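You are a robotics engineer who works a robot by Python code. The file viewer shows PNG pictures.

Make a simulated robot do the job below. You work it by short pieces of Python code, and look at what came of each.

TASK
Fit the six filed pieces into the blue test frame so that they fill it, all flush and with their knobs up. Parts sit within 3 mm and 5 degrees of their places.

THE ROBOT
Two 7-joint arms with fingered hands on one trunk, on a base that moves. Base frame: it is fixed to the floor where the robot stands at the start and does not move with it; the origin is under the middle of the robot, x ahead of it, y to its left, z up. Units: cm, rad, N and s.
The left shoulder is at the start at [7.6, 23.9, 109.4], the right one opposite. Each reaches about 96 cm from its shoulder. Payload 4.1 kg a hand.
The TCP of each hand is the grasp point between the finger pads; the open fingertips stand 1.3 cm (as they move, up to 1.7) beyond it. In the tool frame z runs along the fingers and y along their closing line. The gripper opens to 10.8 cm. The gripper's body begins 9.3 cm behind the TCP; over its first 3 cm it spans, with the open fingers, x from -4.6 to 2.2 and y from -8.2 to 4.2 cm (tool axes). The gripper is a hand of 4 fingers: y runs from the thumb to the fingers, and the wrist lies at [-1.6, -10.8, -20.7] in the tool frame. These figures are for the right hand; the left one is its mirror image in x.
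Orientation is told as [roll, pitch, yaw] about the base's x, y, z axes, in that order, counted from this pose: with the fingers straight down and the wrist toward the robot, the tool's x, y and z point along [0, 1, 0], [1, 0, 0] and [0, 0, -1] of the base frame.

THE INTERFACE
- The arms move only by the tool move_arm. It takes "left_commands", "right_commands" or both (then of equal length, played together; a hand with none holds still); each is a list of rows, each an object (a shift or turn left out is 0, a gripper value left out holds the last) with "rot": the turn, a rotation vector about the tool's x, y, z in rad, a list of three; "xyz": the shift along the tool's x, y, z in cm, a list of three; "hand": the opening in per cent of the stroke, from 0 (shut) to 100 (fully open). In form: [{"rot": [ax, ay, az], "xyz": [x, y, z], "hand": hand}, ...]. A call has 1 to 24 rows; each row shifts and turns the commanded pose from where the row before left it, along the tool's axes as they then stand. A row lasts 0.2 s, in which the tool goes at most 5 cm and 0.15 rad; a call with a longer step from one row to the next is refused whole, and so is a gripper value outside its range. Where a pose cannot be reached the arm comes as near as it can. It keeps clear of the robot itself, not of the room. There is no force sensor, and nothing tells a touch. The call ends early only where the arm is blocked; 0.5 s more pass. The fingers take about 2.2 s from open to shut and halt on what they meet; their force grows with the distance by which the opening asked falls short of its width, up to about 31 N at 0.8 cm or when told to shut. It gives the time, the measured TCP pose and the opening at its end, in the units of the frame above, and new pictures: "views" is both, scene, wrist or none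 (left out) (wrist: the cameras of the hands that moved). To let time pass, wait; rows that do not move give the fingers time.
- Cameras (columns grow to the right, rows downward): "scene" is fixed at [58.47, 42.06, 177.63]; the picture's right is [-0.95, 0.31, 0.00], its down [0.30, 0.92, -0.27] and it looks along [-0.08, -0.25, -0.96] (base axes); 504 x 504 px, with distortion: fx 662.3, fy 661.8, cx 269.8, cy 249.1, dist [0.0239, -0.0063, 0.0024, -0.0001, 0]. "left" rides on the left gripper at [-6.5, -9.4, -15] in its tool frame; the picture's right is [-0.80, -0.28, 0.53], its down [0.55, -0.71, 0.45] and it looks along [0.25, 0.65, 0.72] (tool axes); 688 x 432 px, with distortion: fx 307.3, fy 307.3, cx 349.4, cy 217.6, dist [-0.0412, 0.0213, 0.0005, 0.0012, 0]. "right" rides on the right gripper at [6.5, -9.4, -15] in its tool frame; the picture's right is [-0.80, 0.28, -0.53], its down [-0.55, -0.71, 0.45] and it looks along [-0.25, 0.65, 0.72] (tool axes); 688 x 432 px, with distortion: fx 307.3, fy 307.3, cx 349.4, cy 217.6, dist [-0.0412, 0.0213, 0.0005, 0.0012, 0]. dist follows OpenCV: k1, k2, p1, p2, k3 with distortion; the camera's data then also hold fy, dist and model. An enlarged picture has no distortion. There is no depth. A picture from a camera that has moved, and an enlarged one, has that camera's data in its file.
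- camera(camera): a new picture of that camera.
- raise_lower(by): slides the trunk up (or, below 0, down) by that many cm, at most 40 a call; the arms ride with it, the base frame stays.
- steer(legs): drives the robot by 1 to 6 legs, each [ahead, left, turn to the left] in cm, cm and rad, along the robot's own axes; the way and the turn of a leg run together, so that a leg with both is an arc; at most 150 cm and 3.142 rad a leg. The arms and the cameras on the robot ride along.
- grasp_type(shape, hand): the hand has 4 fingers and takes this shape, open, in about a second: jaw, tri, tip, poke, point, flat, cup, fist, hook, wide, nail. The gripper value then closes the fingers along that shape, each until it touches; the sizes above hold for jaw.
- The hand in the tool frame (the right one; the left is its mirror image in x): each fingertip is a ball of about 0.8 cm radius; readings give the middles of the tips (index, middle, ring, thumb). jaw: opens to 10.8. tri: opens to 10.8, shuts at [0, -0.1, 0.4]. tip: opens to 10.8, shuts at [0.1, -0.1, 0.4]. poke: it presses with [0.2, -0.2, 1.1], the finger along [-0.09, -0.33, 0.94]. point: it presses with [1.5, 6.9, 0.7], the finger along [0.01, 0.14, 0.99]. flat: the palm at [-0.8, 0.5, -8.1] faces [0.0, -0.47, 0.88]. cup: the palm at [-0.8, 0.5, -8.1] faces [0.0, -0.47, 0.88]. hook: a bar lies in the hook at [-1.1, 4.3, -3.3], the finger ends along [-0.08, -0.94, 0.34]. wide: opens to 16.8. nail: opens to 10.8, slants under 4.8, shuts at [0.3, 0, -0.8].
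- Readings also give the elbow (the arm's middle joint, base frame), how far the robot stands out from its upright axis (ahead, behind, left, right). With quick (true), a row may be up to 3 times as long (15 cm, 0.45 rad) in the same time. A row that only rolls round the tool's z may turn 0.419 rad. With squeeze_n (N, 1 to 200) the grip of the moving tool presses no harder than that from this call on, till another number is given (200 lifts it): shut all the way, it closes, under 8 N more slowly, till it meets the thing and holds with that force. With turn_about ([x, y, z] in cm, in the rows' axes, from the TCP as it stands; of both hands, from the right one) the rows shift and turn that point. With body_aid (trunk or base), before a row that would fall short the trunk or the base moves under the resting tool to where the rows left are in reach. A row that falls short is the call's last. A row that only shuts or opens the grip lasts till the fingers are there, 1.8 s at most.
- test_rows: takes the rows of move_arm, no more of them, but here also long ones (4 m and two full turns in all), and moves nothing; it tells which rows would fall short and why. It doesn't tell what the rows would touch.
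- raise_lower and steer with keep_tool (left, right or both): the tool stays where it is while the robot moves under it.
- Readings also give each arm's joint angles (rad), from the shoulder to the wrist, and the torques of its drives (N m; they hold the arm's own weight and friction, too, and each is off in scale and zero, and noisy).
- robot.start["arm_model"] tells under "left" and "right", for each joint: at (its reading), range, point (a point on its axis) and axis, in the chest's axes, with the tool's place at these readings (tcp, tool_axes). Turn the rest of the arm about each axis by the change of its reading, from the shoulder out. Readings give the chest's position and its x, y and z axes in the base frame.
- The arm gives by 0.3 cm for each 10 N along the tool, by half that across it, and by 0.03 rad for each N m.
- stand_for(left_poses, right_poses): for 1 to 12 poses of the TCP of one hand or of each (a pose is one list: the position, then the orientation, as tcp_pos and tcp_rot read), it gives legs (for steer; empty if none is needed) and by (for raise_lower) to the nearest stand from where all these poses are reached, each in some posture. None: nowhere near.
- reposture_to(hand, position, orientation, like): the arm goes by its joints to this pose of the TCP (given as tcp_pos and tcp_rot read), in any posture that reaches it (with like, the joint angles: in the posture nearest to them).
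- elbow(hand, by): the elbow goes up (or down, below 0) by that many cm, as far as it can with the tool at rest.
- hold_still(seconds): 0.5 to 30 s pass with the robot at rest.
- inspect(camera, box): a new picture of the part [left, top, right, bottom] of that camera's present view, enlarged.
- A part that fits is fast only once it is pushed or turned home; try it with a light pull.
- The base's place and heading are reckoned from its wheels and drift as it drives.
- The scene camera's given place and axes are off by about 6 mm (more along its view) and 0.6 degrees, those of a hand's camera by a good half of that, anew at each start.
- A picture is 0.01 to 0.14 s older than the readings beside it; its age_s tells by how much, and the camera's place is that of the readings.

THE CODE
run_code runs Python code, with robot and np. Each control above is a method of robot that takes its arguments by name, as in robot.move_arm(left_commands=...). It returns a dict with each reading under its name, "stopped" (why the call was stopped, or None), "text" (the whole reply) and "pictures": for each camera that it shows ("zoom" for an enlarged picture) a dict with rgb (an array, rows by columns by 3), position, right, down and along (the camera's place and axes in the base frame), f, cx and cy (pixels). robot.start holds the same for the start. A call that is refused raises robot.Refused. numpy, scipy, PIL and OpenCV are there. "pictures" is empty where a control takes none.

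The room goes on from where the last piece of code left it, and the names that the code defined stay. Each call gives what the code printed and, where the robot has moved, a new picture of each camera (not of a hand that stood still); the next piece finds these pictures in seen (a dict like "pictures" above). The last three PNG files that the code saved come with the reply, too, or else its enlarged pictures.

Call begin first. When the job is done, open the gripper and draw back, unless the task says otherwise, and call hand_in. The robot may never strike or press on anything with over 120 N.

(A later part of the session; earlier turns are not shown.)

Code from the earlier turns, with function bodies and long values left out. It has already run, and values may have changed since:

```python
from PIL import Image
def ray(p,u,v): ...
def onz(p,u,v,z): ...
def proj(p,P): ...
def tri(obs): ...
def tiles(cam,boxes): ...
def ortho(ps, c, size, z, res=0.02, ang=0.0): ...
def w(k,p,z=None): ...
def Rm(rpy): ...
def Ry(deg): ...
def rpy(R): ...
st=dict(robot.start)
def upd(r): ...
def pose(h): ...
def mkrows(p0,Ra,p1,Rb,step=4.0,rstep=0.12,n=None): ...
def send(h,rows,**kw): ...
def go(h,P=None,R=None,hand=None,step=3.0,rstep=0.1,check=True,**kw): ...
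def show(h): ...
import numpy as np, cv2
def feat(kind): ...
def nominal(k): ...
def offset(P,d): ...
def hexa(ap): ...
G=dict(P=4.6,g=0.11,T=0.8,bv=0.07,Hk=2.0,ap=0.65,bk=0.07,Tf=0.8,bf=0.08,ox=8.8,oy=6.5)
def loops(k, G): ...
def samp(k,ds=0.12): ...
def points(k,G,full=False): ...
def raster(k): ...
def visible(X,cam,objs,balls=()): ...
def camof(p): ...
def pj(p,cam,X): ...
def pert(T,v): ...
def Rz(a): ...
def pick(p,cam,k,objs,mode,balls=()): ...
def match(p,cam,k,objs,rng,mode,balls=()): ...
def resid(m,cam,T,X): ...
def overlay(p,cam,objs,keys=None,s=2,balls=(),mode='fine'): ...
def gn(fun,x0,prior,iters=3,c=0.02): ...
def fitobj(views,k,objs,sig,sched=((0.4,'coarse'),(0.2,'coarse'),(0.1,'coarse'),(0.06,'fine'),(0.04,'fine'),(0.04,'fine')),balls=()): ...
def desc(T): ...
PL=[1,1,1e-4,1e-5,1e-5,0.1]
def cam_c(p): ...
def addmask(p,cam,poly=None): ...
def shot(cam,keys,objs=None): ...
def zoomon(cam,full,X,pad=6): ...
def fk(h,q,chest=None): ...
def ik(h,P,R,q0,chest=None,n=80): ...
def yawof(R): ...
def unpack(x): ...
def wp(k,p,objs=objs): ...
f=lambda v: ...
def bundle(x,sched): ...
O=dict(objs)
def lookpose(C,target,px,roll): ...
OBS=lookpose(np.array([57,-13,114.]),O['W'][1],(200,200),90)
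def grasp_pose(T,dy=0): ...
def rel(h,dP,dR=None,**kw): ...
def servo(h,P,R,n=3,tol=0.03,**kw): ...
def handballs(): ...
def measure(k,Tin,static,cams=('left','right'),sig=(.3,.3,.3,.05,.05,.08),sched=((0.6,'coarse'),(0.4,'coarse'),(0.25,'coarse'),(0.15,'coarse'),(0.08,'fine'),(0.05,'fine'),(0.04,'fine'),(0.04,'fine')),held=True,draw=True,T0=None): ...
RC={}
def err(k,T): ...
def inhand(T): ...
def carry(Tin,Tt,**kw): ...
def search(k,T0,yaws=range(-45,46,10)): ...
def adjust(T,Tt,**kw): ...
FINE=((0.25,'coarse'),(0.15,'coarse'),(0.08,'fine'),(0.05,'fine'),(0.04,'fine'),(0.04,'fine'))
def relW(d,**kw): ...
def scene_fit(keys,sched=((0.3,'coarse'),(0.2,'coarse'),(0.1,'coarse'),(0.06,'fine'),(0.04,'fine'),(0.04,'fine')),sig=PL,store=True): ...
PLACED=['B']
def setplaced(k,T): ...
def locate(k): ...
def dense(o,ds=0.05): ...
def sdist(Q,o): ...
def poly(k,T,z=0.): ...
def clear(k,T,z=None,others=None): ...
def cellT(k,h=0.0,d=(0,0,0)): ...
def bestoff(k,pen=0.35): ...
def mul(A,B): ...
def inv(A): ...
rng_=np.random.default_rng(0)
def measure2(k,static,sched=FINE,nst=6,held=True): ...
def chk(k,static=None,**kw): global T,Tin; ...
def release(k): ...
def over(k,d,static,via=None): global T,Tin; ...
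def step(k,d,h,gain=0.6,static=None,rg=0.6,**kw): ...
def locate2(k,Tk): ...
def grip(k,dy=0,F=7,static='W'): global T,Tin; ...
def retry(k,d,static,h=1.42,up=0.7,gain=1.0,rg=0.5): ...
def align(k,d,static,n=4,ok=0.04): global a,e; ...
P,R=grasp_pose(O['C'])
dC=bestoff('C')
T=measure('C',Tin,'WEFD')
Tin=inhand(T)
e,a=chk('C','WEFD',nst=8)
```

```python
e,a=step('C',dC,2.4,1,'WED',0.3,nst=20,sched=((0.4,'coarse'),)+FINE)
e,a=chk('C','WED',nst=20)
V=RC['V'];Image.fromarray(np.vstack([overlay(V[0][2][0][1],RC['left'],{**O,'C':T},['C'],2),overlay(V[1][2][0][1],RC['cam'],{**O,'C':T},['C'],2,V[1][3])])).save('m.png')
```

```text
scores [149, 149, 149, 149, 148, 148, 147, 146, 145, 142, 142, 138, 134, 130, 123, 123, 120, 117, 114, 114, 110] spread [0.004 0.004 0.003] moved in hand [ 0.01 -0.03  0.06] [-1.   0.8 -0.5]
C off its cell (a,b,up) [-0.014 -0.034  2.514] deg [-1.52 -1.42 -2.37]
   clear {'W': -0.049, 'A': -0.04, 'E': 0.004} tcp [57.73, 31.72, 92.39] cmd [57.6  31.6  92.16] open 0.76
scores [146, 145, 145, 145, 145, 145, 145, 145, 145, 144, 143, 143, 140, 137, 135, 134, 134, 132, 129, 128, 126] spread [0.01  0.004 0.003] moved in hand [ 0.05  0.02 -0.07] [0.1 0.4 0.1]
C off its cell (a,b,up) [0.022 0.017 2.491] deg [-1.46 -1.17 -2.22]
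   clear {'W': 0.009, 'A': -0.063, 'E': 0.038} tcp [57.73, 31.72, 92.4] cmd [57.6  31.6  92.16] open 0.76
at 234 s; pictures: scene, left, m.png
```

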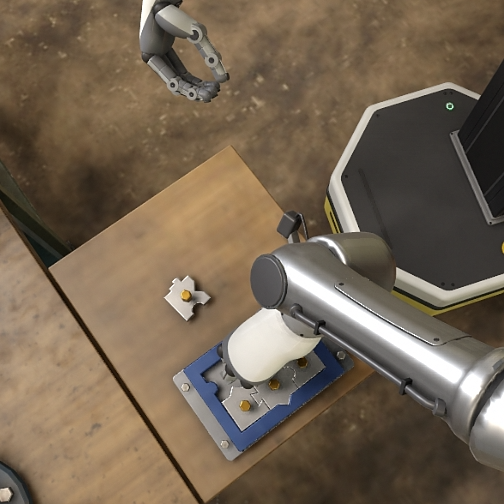

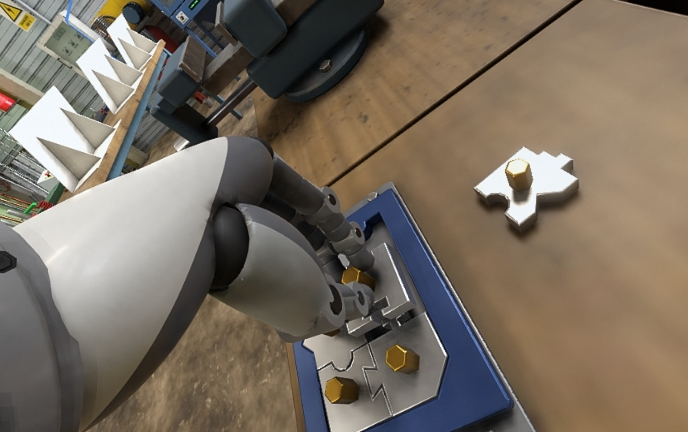

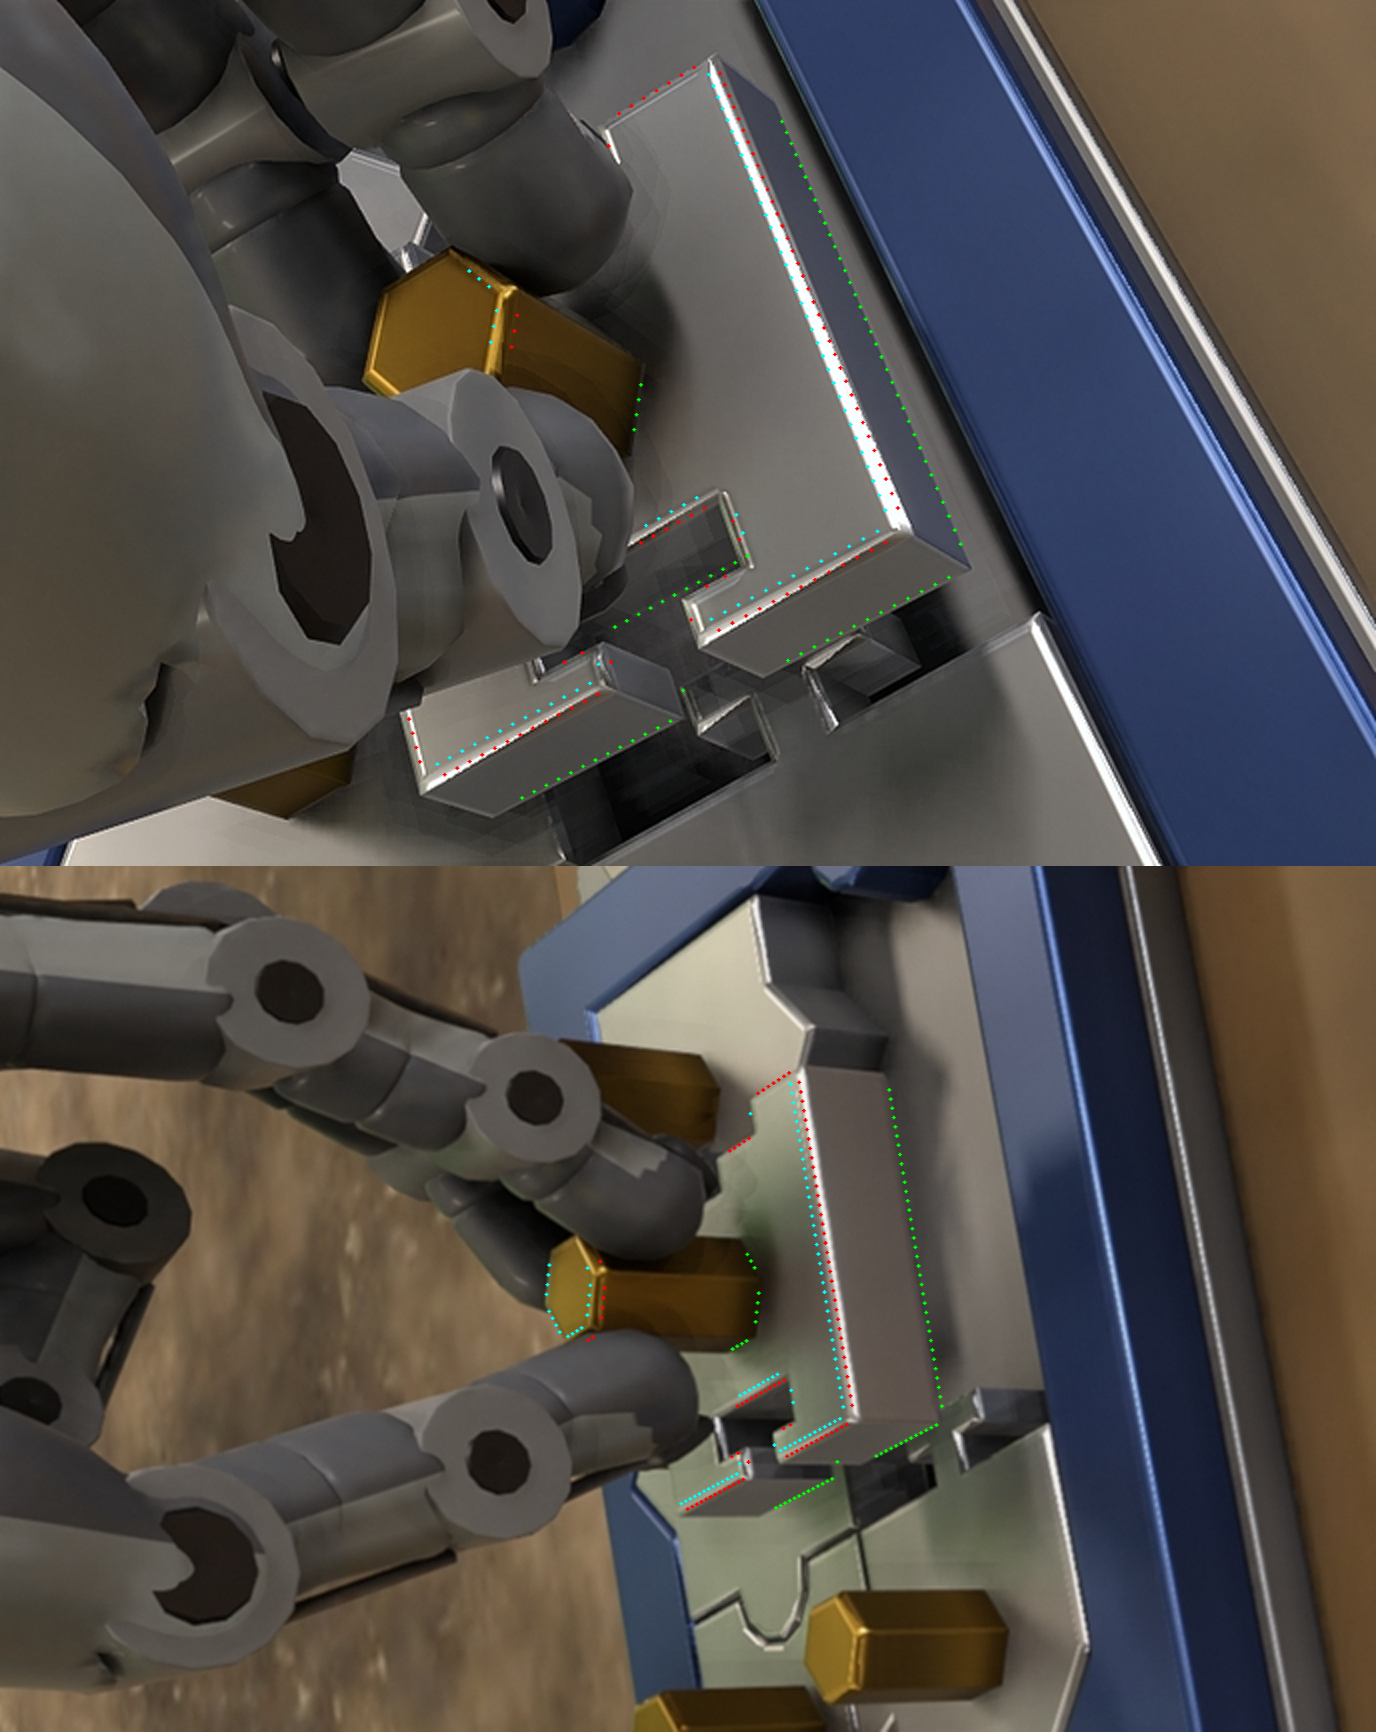

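```python
e,a=step('C',dC,1.9,0.7,'WED',0.9,nst=10)
e,a=step('C',dC,1.6,0.4,'WED',0.5,nst=10)
e,a=step('C',dC,1.42,0.4,'WED',0.4,nst=10)
```

```text
scores [159, 159, 158, 158, 144, 141, 140, 138, 137, 135, 107] spread [0.001 0.001 0.   ] moved in hand [-0.05 -0.03  0.06] [-0.5 -0.2 -0.2]
C off its cell (a,b,up) [ 0.011 -0.055  1.887] deg [-0.22 -0.17 -0.25]
   clear {'W': 0.037, 'A': 0.078, 'E': 0.01} tcp [57.87, 31.57, 91.76] cmd [57.63 31.58 91.58] open 0.76
scores [156, 155, 155, 154, 153, 152, 149, 149, 144, 134, 117] spread [0.004 0.002 0.005] moved in hand [-0.02 -0.02  0.04] [-0.1  0.1 -0.1]
C off its cell (a,b,up) [-0.047 -0.005  1.588] deg [-0.22 -0.05  0.23]
   clear {'W': 0.089, 'A': 0.049, 'E': 0.039} tcp [57.69, 31.76, 91.45] cmd [57.62 31.62 91.29] open 0.76
scores [162, 162, 162, 162, 161, 161, 161, 158, 155, 149, 139] spread [0.005 0.003 0.002] moved in hand [ 0.01  0.01 -0.03] [ 0.1  0.  -0. ]
C off its cell (a,b,up) [ 0.01  -0.064  1.436] deg [-0.34 -0.09  0.18]
   clear {'W': 0.029, 'A': 0.102, 'E': -0.012} tcp [57.83, 31.61, 91.33] cmd [57.64 31.64 91.12] open 0.76
at 238 s; pictures: scene, left, m.png
```

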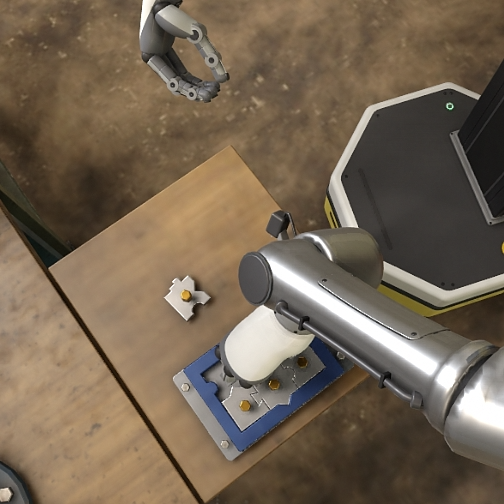

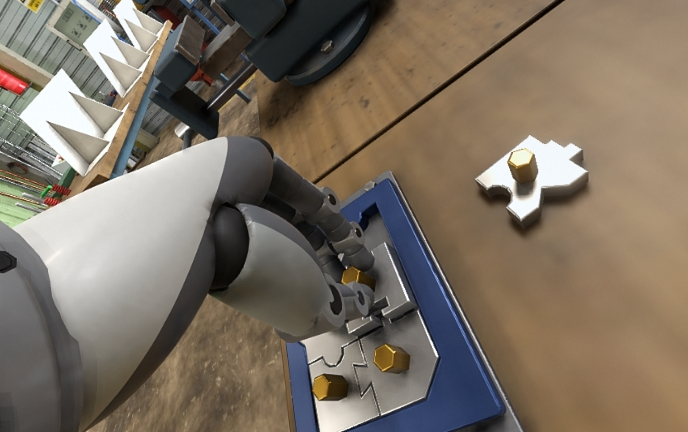

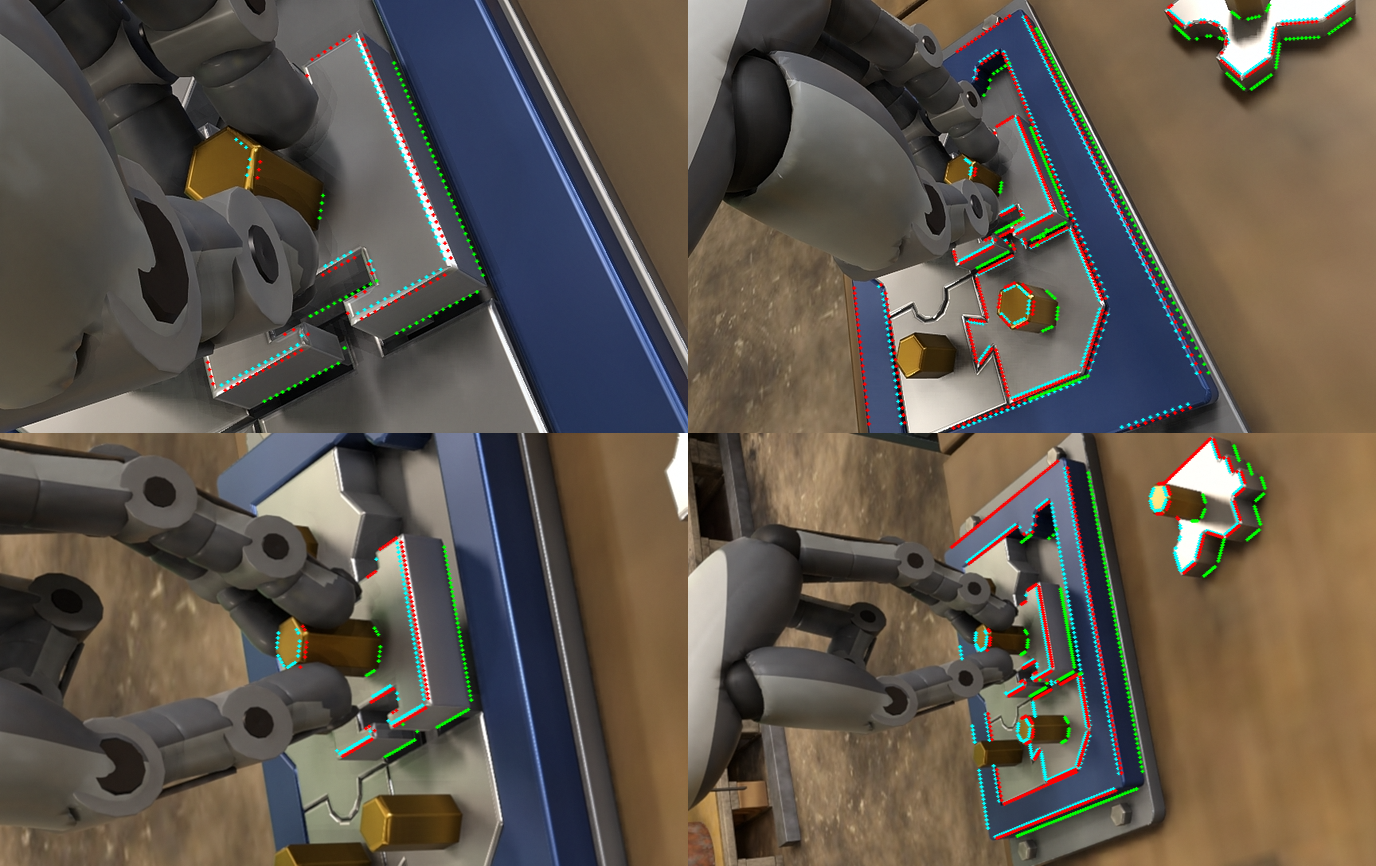

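```python
def nudge(k,d,static,n=6,ok=0.05,h=1.38,gain=0.5):
    global e,a
    for i in range(n):
        if min(clear(k,T).values())>ok: return True
        e,a=step(k,d,h,gain,static,0.3,nst=8)
    return min(clear(k,T).values())>ok
if nudge('C',dC,'WED'):
    relW([0.3*(dC[0]-e[0]),0.3*(dC[1]-e[1]),-0.42],step=0.15);e,a=chk('C','WED',nst=8)
```

```text
scores [166, 166, 165, 154, 148, 145, 142, 133, 119] spread [0.001 0.001 0.001] moved in hand [-0.02  0.03  0.  ] [0.1 0.3 0.7]
C off its cell (a,b,up) [-0.078  0.095  1.373] deg [0.15 0.82 0.82]
   clear {'W': 0.174, 'A': -0.033, 'E': -0.025} tcp [57.72, 31.68, 91.26] cmd [57.63 31.69 91.07] open 0.76
scores [154, 154, 154, 153, 153, 153, 152, 147, 139] spread [0.007 0.003 0.002] moved in hand [ 0.03  0.   -0.01] [-0.   0.6  0.2]
C off its cell (a,b,up) [-0.045  0.085  1.408] deg [0.18 0.68 0.94]
   clear {'W': 0.16, 'A': -0.003, 'E': 0.007} tcp [57.74, 31.62, 91.23] cmd [57.67 31.69 91.07] open 0.76
scores [153, 153, 152, 152, 152, 151, 135, 121, 117] spread [0.004 0.002 0.003] moved in hand [ 0. -0. -0.] [-0.   0.1  0. ]
C off its cell (a,b,up) [0.014 0.002 1.345] deg [0.18 0.71 0.95]
   clear {'W': 0.076, 'A': 0.055, 'E': 0.037} tcp [57.93, 31.56, 91.25] cmd [57.7  31.68 91.04] open 0.76
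scores [160, 160, 159, 159, 159, 156, 154, 150, 137] spread [0.005 0.004 0.008] moved in hand [-0.02 -0.    0.01] [-0.1 -0.2 -0. ]
C off its cell (a,b,up) [0.073 0.031 1.38 ] deg [-0.19  0.27  0.44]
   clear {'W': 0.117, 'A': 0.057, 'E': 0.057} tcp [57.96, 31.68, 91.35] cmd [57.69 31.7  91.08] open 0.76
scores [151, 150, 150, 150, 145, 144, 140, 136, 131] spread [0.009 0.016 0.023] moved in hand [-0.05 -0.04  0.04] [-0.8  0.3 -0.3]
C off its cell (a,b,up) [0.028 0.062 0.992] deg [-0.91  0.41  0.13]
   clear {'W': 0.145, 'A': 0.092, 'E': 0.101} tcp [57.71, 31.66, 90.99] cmd [57.67 31.7  90.66] open 0.76
at 243 s; pictures: scene, left, m.png
```

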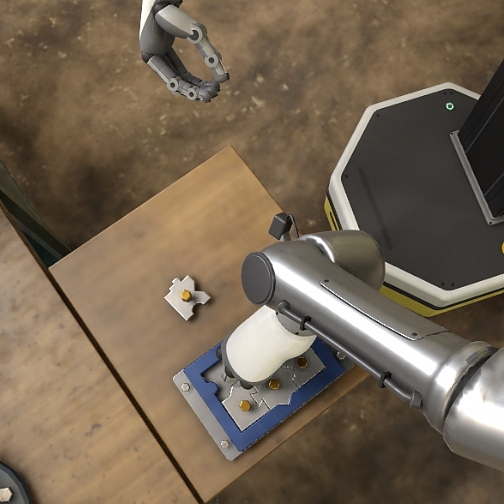

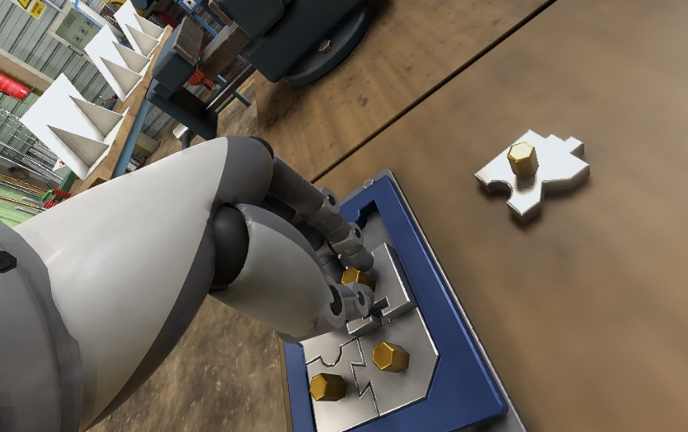

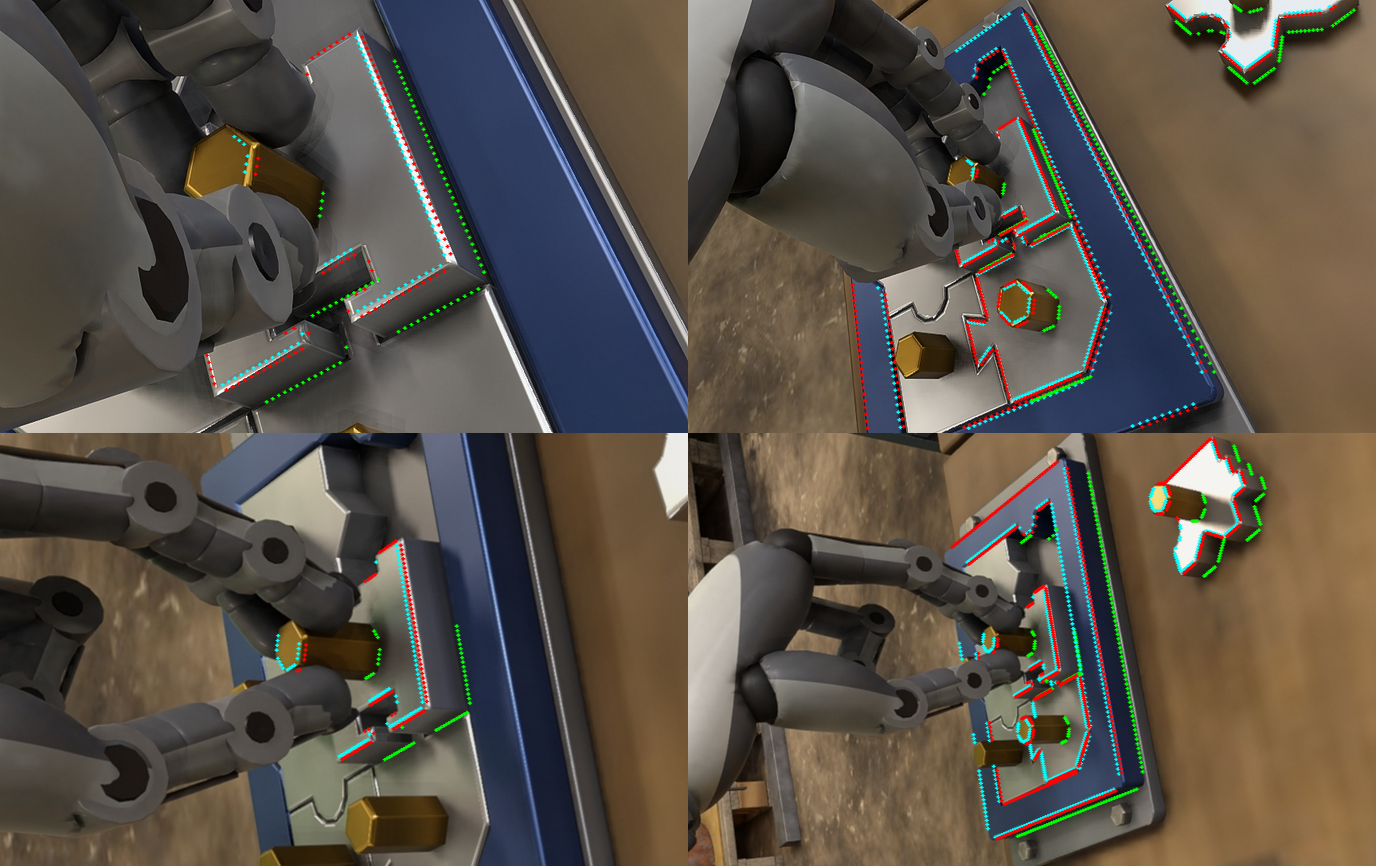

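```python
dC2=(-0.01,0.02,0)
e,a=step('C',dC2,0.35,0.4,'WED',0.4)
if abs(a).max()<2.5 and e[2]<0.55:
    relW([-0.4*(e[0]-dC2[0]),-0.4*(e[1]-dC2[1]),-e[2]-0.04],step=0.15);e,a=chk('C','WED')
```

```text
scores [146, 140, 135, 134, 132, 132, 124] spread [0. 0. 0.] moved in hand [ 0.02  0.05 -0.04] [ 2.4 -0.   0.4]
C off its cell (a,b,up) [0.016 0.085 0.312] deg [1.92 0.15 0.63]
   clear {'W': 0.21, 'A': 0.019, 'E': 0.04} tcp [57.66, 31.64, 90.23] cmd [57.66 31.67 90.02] open 0.76
scores [135, 133, 129, 124, 121, 110, 104] spread [0.016 0.01  0.005] moved in hand [-0.04 -0.01  0.03] [ 0.2 -0.1  0.7]
C off its cell (a,b,up) [-0.111  0.021  0.037] deg [2.07 0.29 1.27]
   clear {'W': 0.124, 'A': -0.08, 'E': -0.065} tcp [57.82, 31.58, 89.98] cmd [57.66 31.64 89.66] open 0.76
at 246 s; pictures: scene, left, m.png
```

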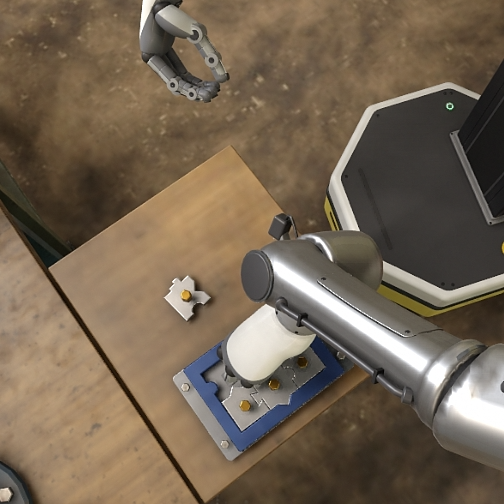

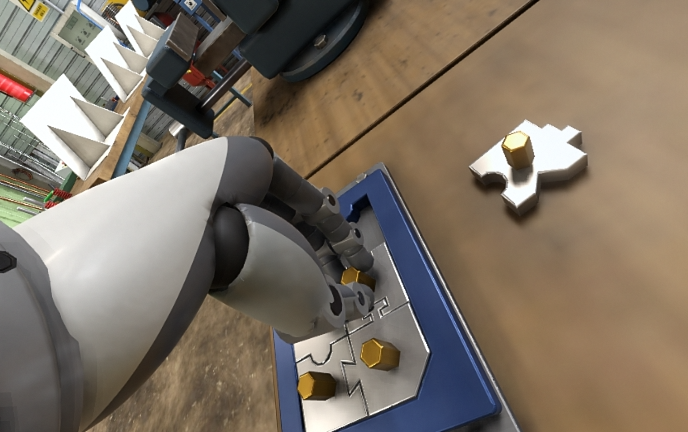

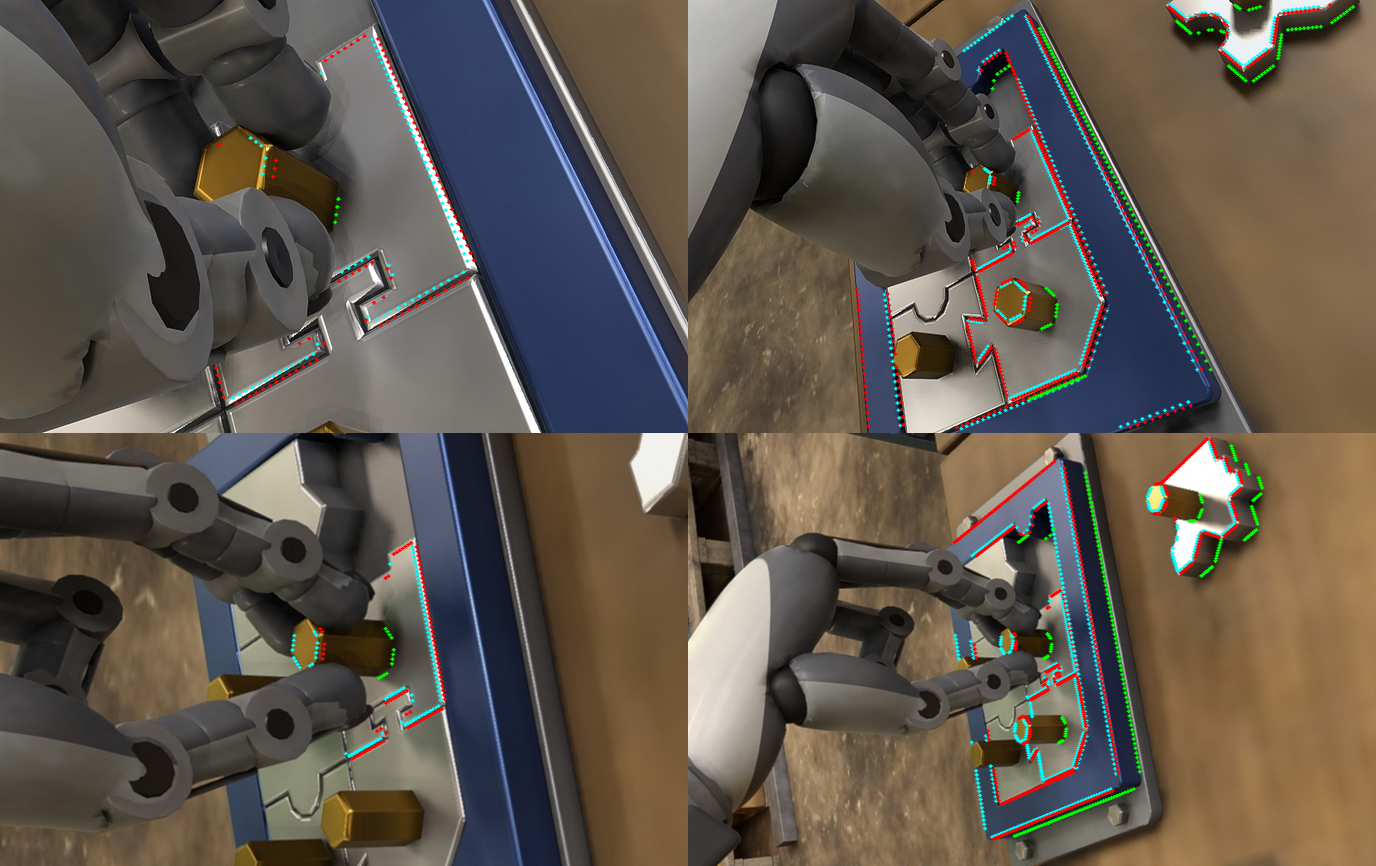

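```python
T=cellT('C',0,(-0.03,0.03,0.3));release('C')
go('left',(58,18,96),Ry(20),hand=24);scene_fit(PLACED)
P,R=grasp_pose(O['D']);go('left',(61,21,96),Ry(70));go('left',P+[0,0,5],R);show('left');print(st['left_joint angles'])
dD=bestoff('D')
```

```text
B [52.196 34.583 88.253] rpy [-0.   -0.   19.25] (344, 0.008)
B off its cell (a,b,up) [-0.012  0.005 -0.   ] deg [-0.   -0.    0.59]
A [56.536 36.108 88.253] rpy [-0.   -0.   18.65] (350, 0.0091)
A off its cell (a,b,up) [-0.     0.062 -0.   ] deg [-0.   -0.   -0.01]
F [60.885 37.519 88.253] rpy [-0.  -0.  18.2] (354, 0.0087)
F off its cell (a,b,up) [-0.015  0.006 -0.   ] deg [-0.   -0.   -0.47]
E [53.687 30.265 88.253] rpy [-0.   -0.   18.97] (374, 0.0098)
E off its cell (a,b,up) [0.018 0.024 0.   ] deg [-0.  -0.   0.3]
C [57.951 31.682 88.253] rpy [-0.    0.   19.04] (370, 0.0119)
C off its cell (a,b,up) [-0.075  0.003  0.   ] deg [-0.    0.    0.38]
left t 256.9 [64.46, 20.72, 94.24] [ -0.06  -0.06 116.83] open 2.63 cmd [64.38 20.98 94.08] [  0.     0.   117.04]
[1.531, 0.625, -1.74, 1.098, -1.532, 1.787, -0.37]
best [-0.031  0.002 -0.203] {'W': 0.1015373523765648, 'F': 0.10047895224766634, 'C': 0.10053410954624387}
at 257 s; pictures: scene, left, s.png
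```

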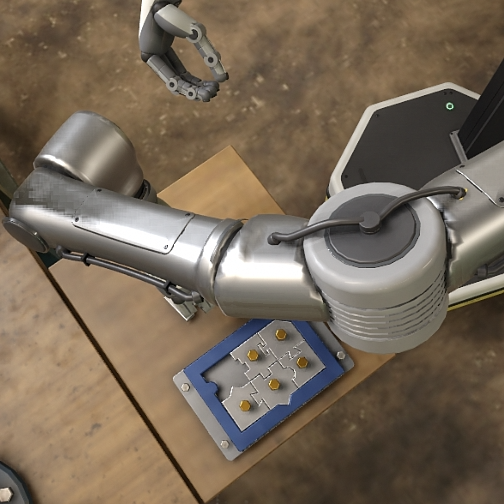

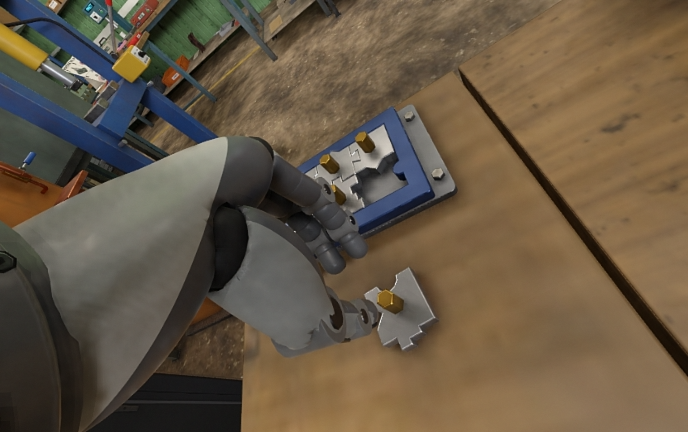

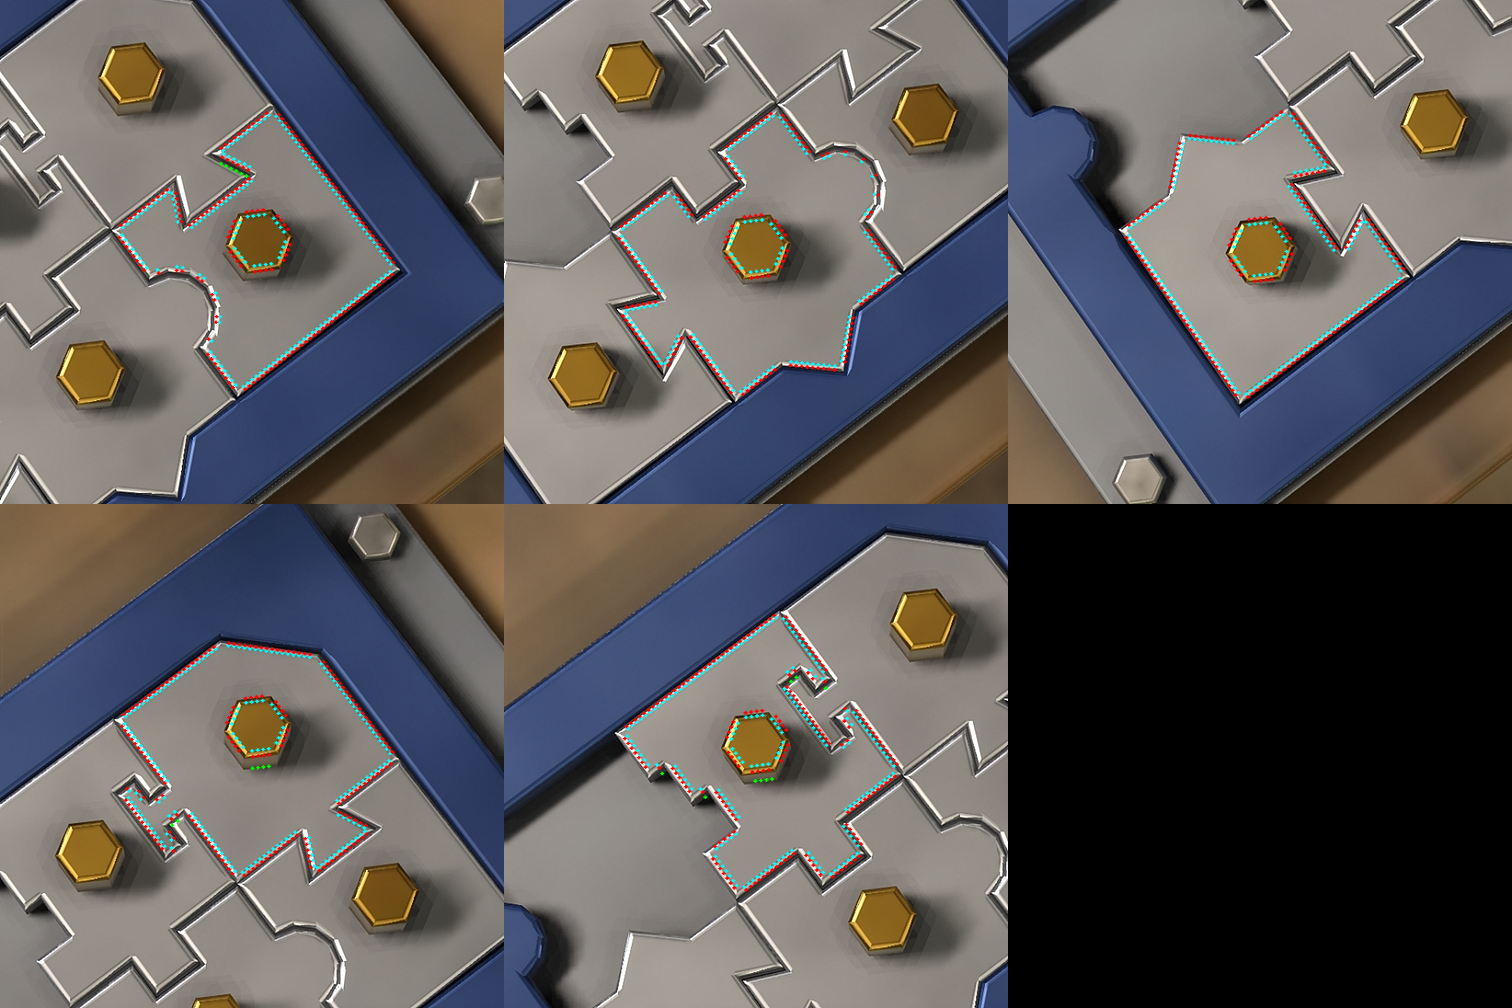

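```python
def scene_fit2(keys,sig=PL,n=8,store=True,s=1):
    full=addmask(robot.camera(camera='scene')['pictures']['scene'],'scene');ims=[]
    for k in keys:
        z=zoomon('scene',full,points(k,G)@O[k][0].T+O[k][1]);c=cam_c(z);res=[];X=points(k,G)
        for i in range(n):
            T0=cellT(k,0,rng_.normal(size=3)*[.06,.06,.7]) if i else O[k]
            Tk,q=fitobj([(z,c)],k,{**O,k:T0},sig,((0.1,'fine'),(0.06,'fine'),(0.04,'fine'),(0.04,'fine')))
            m=match(z,c,k,{**O,k:Tk},0.04,'fine');r=resid(m,c,Tk,X);res.append((float((m['w']**2*np.exp(-0.5*(r/0.02)**2)).sum()),Tk))
        res.sort(key=lambda x:-x[0]);Tk=res[0][1];print([round(x[0]) for x in res],end=' ');err(k,Tk)
        if store:O[k]=Tk
        ims.append(overlay(z,c,{**O,k:Tk},[k],s))
    while len(ims)%3 and len(ims)>3: ims.append(0*ims[0])
    Image.fromarray(np.vstack([np.hstack(ims[i:i+3]) for i in range(0,len(ims),3)])).save('s.png')
scene_fit2('CF');dD=bestoff('D')
grip('D',F=7,static='WFC')
```

```text
[186, 185, 176, 167, 163, 150, 150, 143] C off its cell (a,b,up) [-0.001  0.008 -0.   ] deg [-0.   -0.    0.26]
[193, 192, 192, 191, 169, 160, 155, 153] F off its cell (a,b,up) [-0.015  0.007 -0.   ] deg [-0.   -0.   -0.48]
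best [-0.006  0.    -0.011] {'W': 0.10682766984321339, 'F': 0.08931179323551393, 'C': 0.08959297828724713}
located [64.295 21.057 87.496] rpy [  0.    -0.   116.97] shift [ 0.07 -0.06  0.02] (281, 0.0102)
located [64.186 21.079 87.495] rpy [  0.     0.   117.21] in hand [0.12 0.58 2.85] (190, 0.0164)
located [64.217 20.998 87.493] rpy [  0.     0.   117.71] in hand [ 0.2  -0.01  1.53] (171, 0.0091)
located [64.136 21.041 87.492] rpy [  0.     0.   117.64] in hand [0.07 0.25 1.64] (168, 0.0088)
[[-0.93, 0.74, 0.42], [0.85, 1.18, 0.41], [2.75, -0.53, -6.84], [-0.03, -1.25, 0.33]] 0.7
[[-1.02, 0.8, 0.41], [0.9, 1.07, 0.39], [2.64, -0.52, -7.09], [-0.03, -1.18, 0.35]] 0.58
fit 2058 0.0159 sd [0.024 0.018 0.025 0.006 0.004 0.004] cam corr [-0.139 -0.13   0.074  0.     0.001 -0.004  0.006 -0.011 -0.094 -0.001  0.001  0.004]
[64.179 21.058 88.141] rpy [  2.69   1.38 116.66] [0.07 0.21 1.76]
at 266 s; pictures: scene, left, s.png, m.png
```

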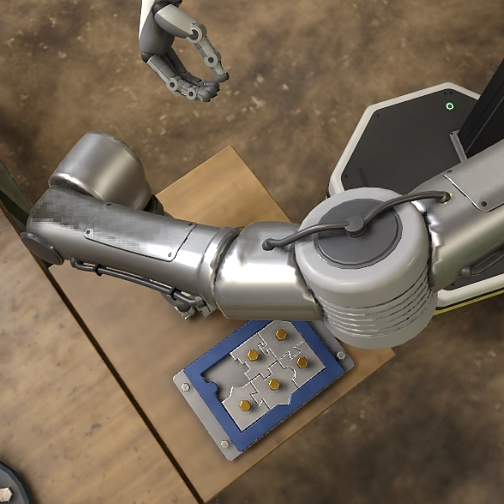

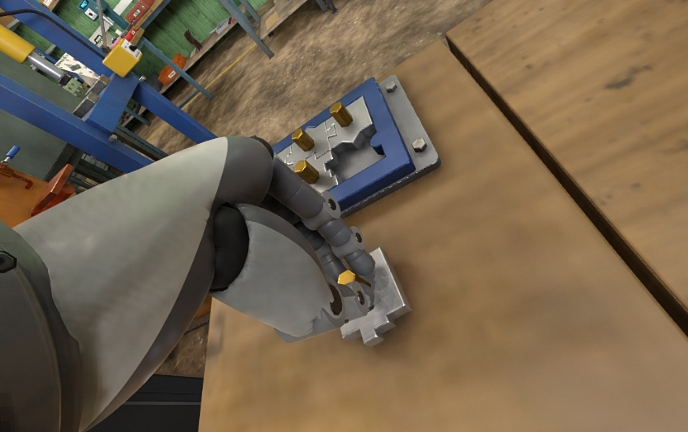

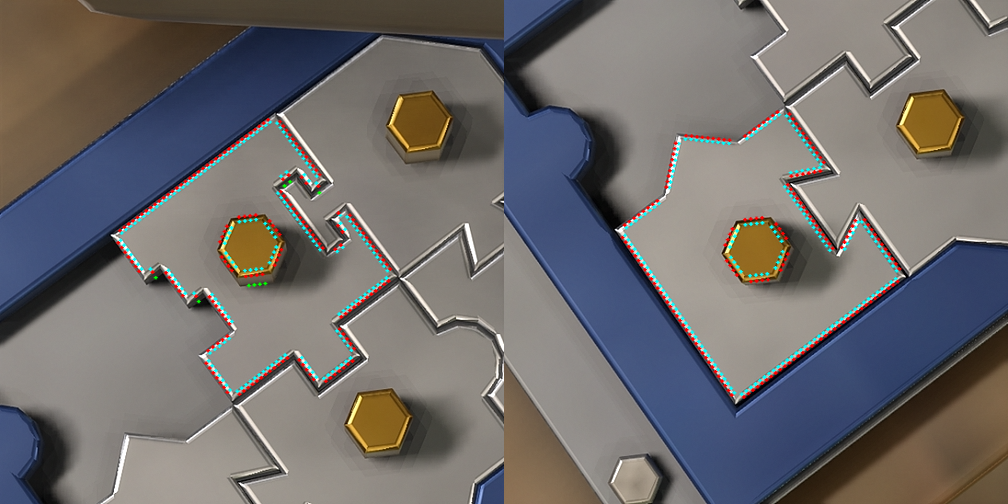

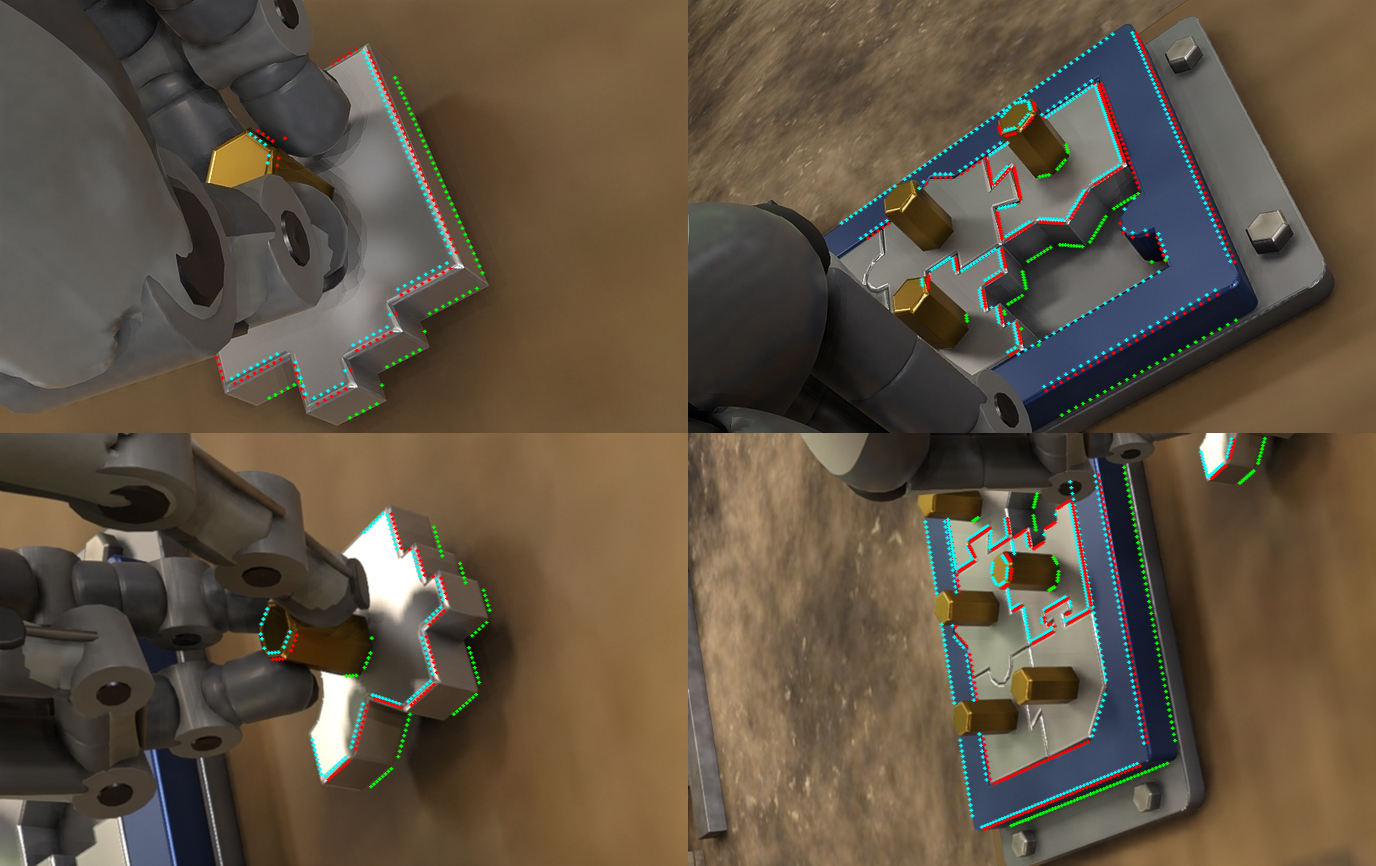

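```python
over('D',dD,'WCEB',via=((63,23,94.5),Ry(25)))
e,a=chk('D','WCEB',nst=12)
```

```text
[[-0.9, 0.72, 0.37], [0.94, 1.07, 0.43], [2.64, -0.52, -7.09], [0.03, -1.13, 0.26]] 0.44 [1.625, 1.257, -1.948, 1.871, -2.264, 0.853, -1.452]
fit 2758 0.0181 sd [0.015 0.017 0.015 0.004 0.005 0.005] cam corr [ 0.089 -0.107 -0.064  0.001  0.001  0.    -0.057  0.064  0.048  0.001  0.     0.001]
D off its cell (a,b,up) [0.049 0.17  4.804] deg [ 0.36 -1.37  1.  ]
scores [135, 134, 133, 132, 131, 131, 130, 129, 128, 122, 118, 115, 88] spread [0.022 0.009 0.005] moved in hand [-0.05 -0.   -0.01] [-0.7  0.9 -0.3]
D off its cell (a,b,up) [-0.023  0.269  4.788] deg [-0.55 -0.58  1.02]
   clear {'W': -0.182, 'F': -0.196, 'C': -0.089} tcp [62.27, 33.06, 94.78] cmd [62.12 33.1  94.51] open 0.49
at 276 s; pictures: scene, left, m.png
```

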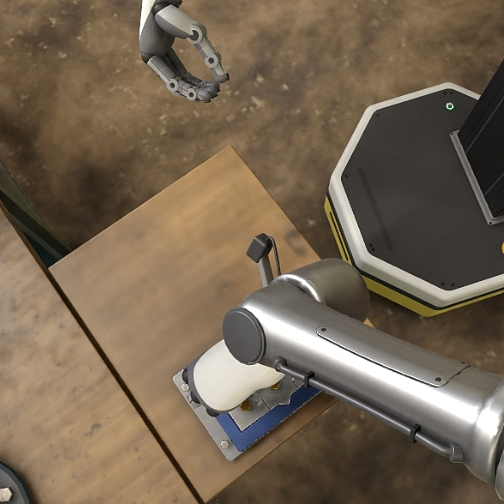

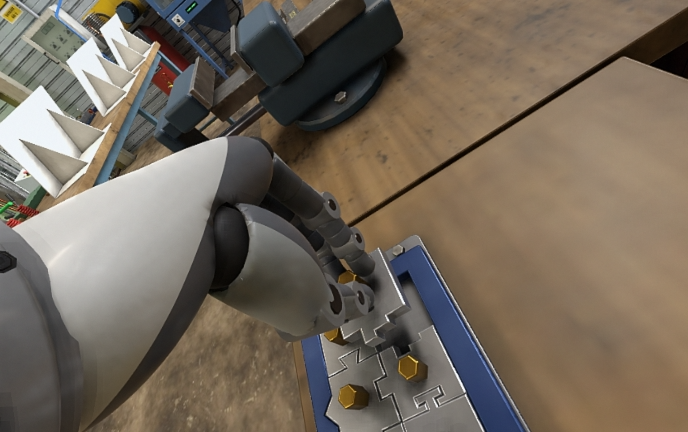

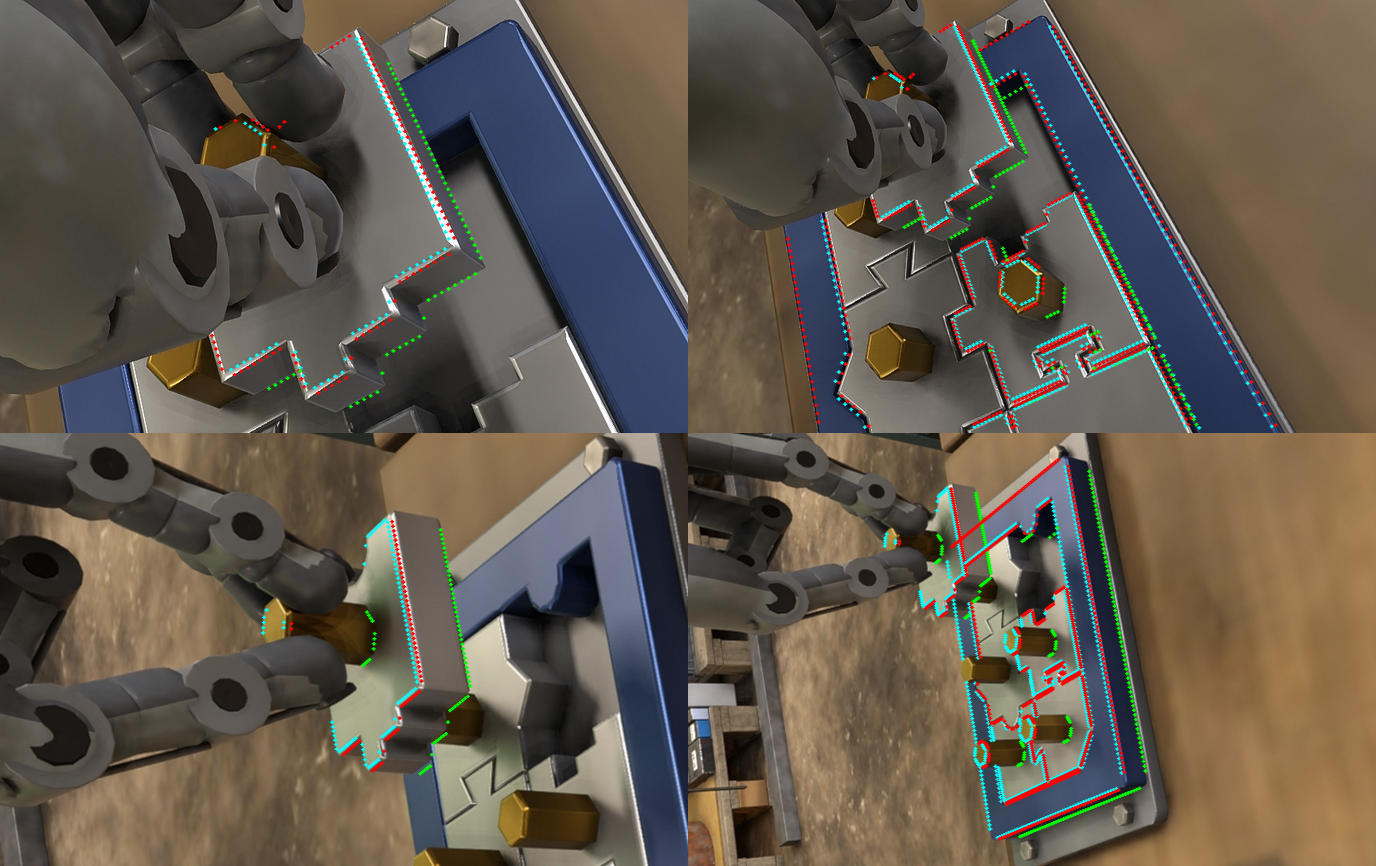

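```python
e,a=step('D',dD,2.3,0.8,'WCAE',0.7,nst=12,sched=((0.4,'coarse'),)+FINE)
for h in (1.85,1.6,1.42): e,a=step('D',dD,h,0.45,'WCAE',0.45,nst=10)
print(nudge('D',dD,'WCAE',n=4,ok=0.04,gain=0.4))
```

```text
scores [134, 132, 127, 127, 127, 127, 126, 126, 125, 122, 122, 122, 120] spread [0.006 0.003 0.002] moved in hand [-0.03 -0.01  0.03] [-0.6  0.3 -0.1]
D off its cell (a,b,up) [0.011 0.09  2.36 ] deg [-0.68  0.27  0.14]
   clear {'W': 0.027, 'F': 0.016, 'C': 0.054} tcp [62.4, 32.95, 92.32] cmd [62.21 32.89 92.02] open 0.49
scores [130, 129, 129, 128, 127, 127, 126, 126, 125, 123, 122] spread [0.013 0.008 0.014] moved in hand [ 0.03 -0.01  0.05] [-0.4 -0.2 -0.6]
D off its cell (a,b,up) [ 0.024 -0.014  1.818] deg [-0.52 -0.24 -1.04]
   clear {'W': 0.032, 'F': 0.054, 'C': 0.087} tcp [62.33, 32.78, 91.73] cmd [62.21 32.84 91.51] open 0.49
scores [135, 134, 134, 134, 133, 132, 127, 126, 126, 109, 94] spread [0.01  0.008 0.004] moved in hand [-0.06  0.   -0.02] [-0.5  0.2  0.4]
D off its cell (a,b,up) [-0.082  0.008  1.65 ] deg [-0.8   0.46 -0.13]
   clear {'W': 0.094, 'F': 0.079, 'C': 0.001} tcp [62.32, 32.84, 91.64] cmd [62.2  32.84 91.29] open 0.49
scores [132, 131, 130, 129, 127, 126, 125, 124, 124, 107, 97] spread [0.014 0.006 0.003] moved in hand [-0.04 -0.02  0.05] [-0.2  0.   0.2]
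D off its cell (a,b,up) [-0.072  0.026  1.444] deg [-0.5   0.29  0.12]
   clear {'W': 0.107, 'F': 0.061, 'C': 0.025} tcp [62.24, 32.68, 91.41] cmd [62.24 32.84 91.06] open 0.49
scores [136, 133, 132, 130, 129, 127, 126, 106, 103] spread [0.012 0.003 0.002] moved in hand [ 0.06  0.01 -0.03] [ 0.3 -0.5 -0.6]
D off its cell (a,b,up) [0.035 0.009 1.296] deg [-0.31  0.11 -0.35]
   clear {'W': 0.06, 'F': 0.055, 'C': 0.1} tcp [62.39, 32.8, 91.3] cmd [62.26 32.83 90.99] open 0.49
True
at 283 s; pictures: scene, left, m.png
```

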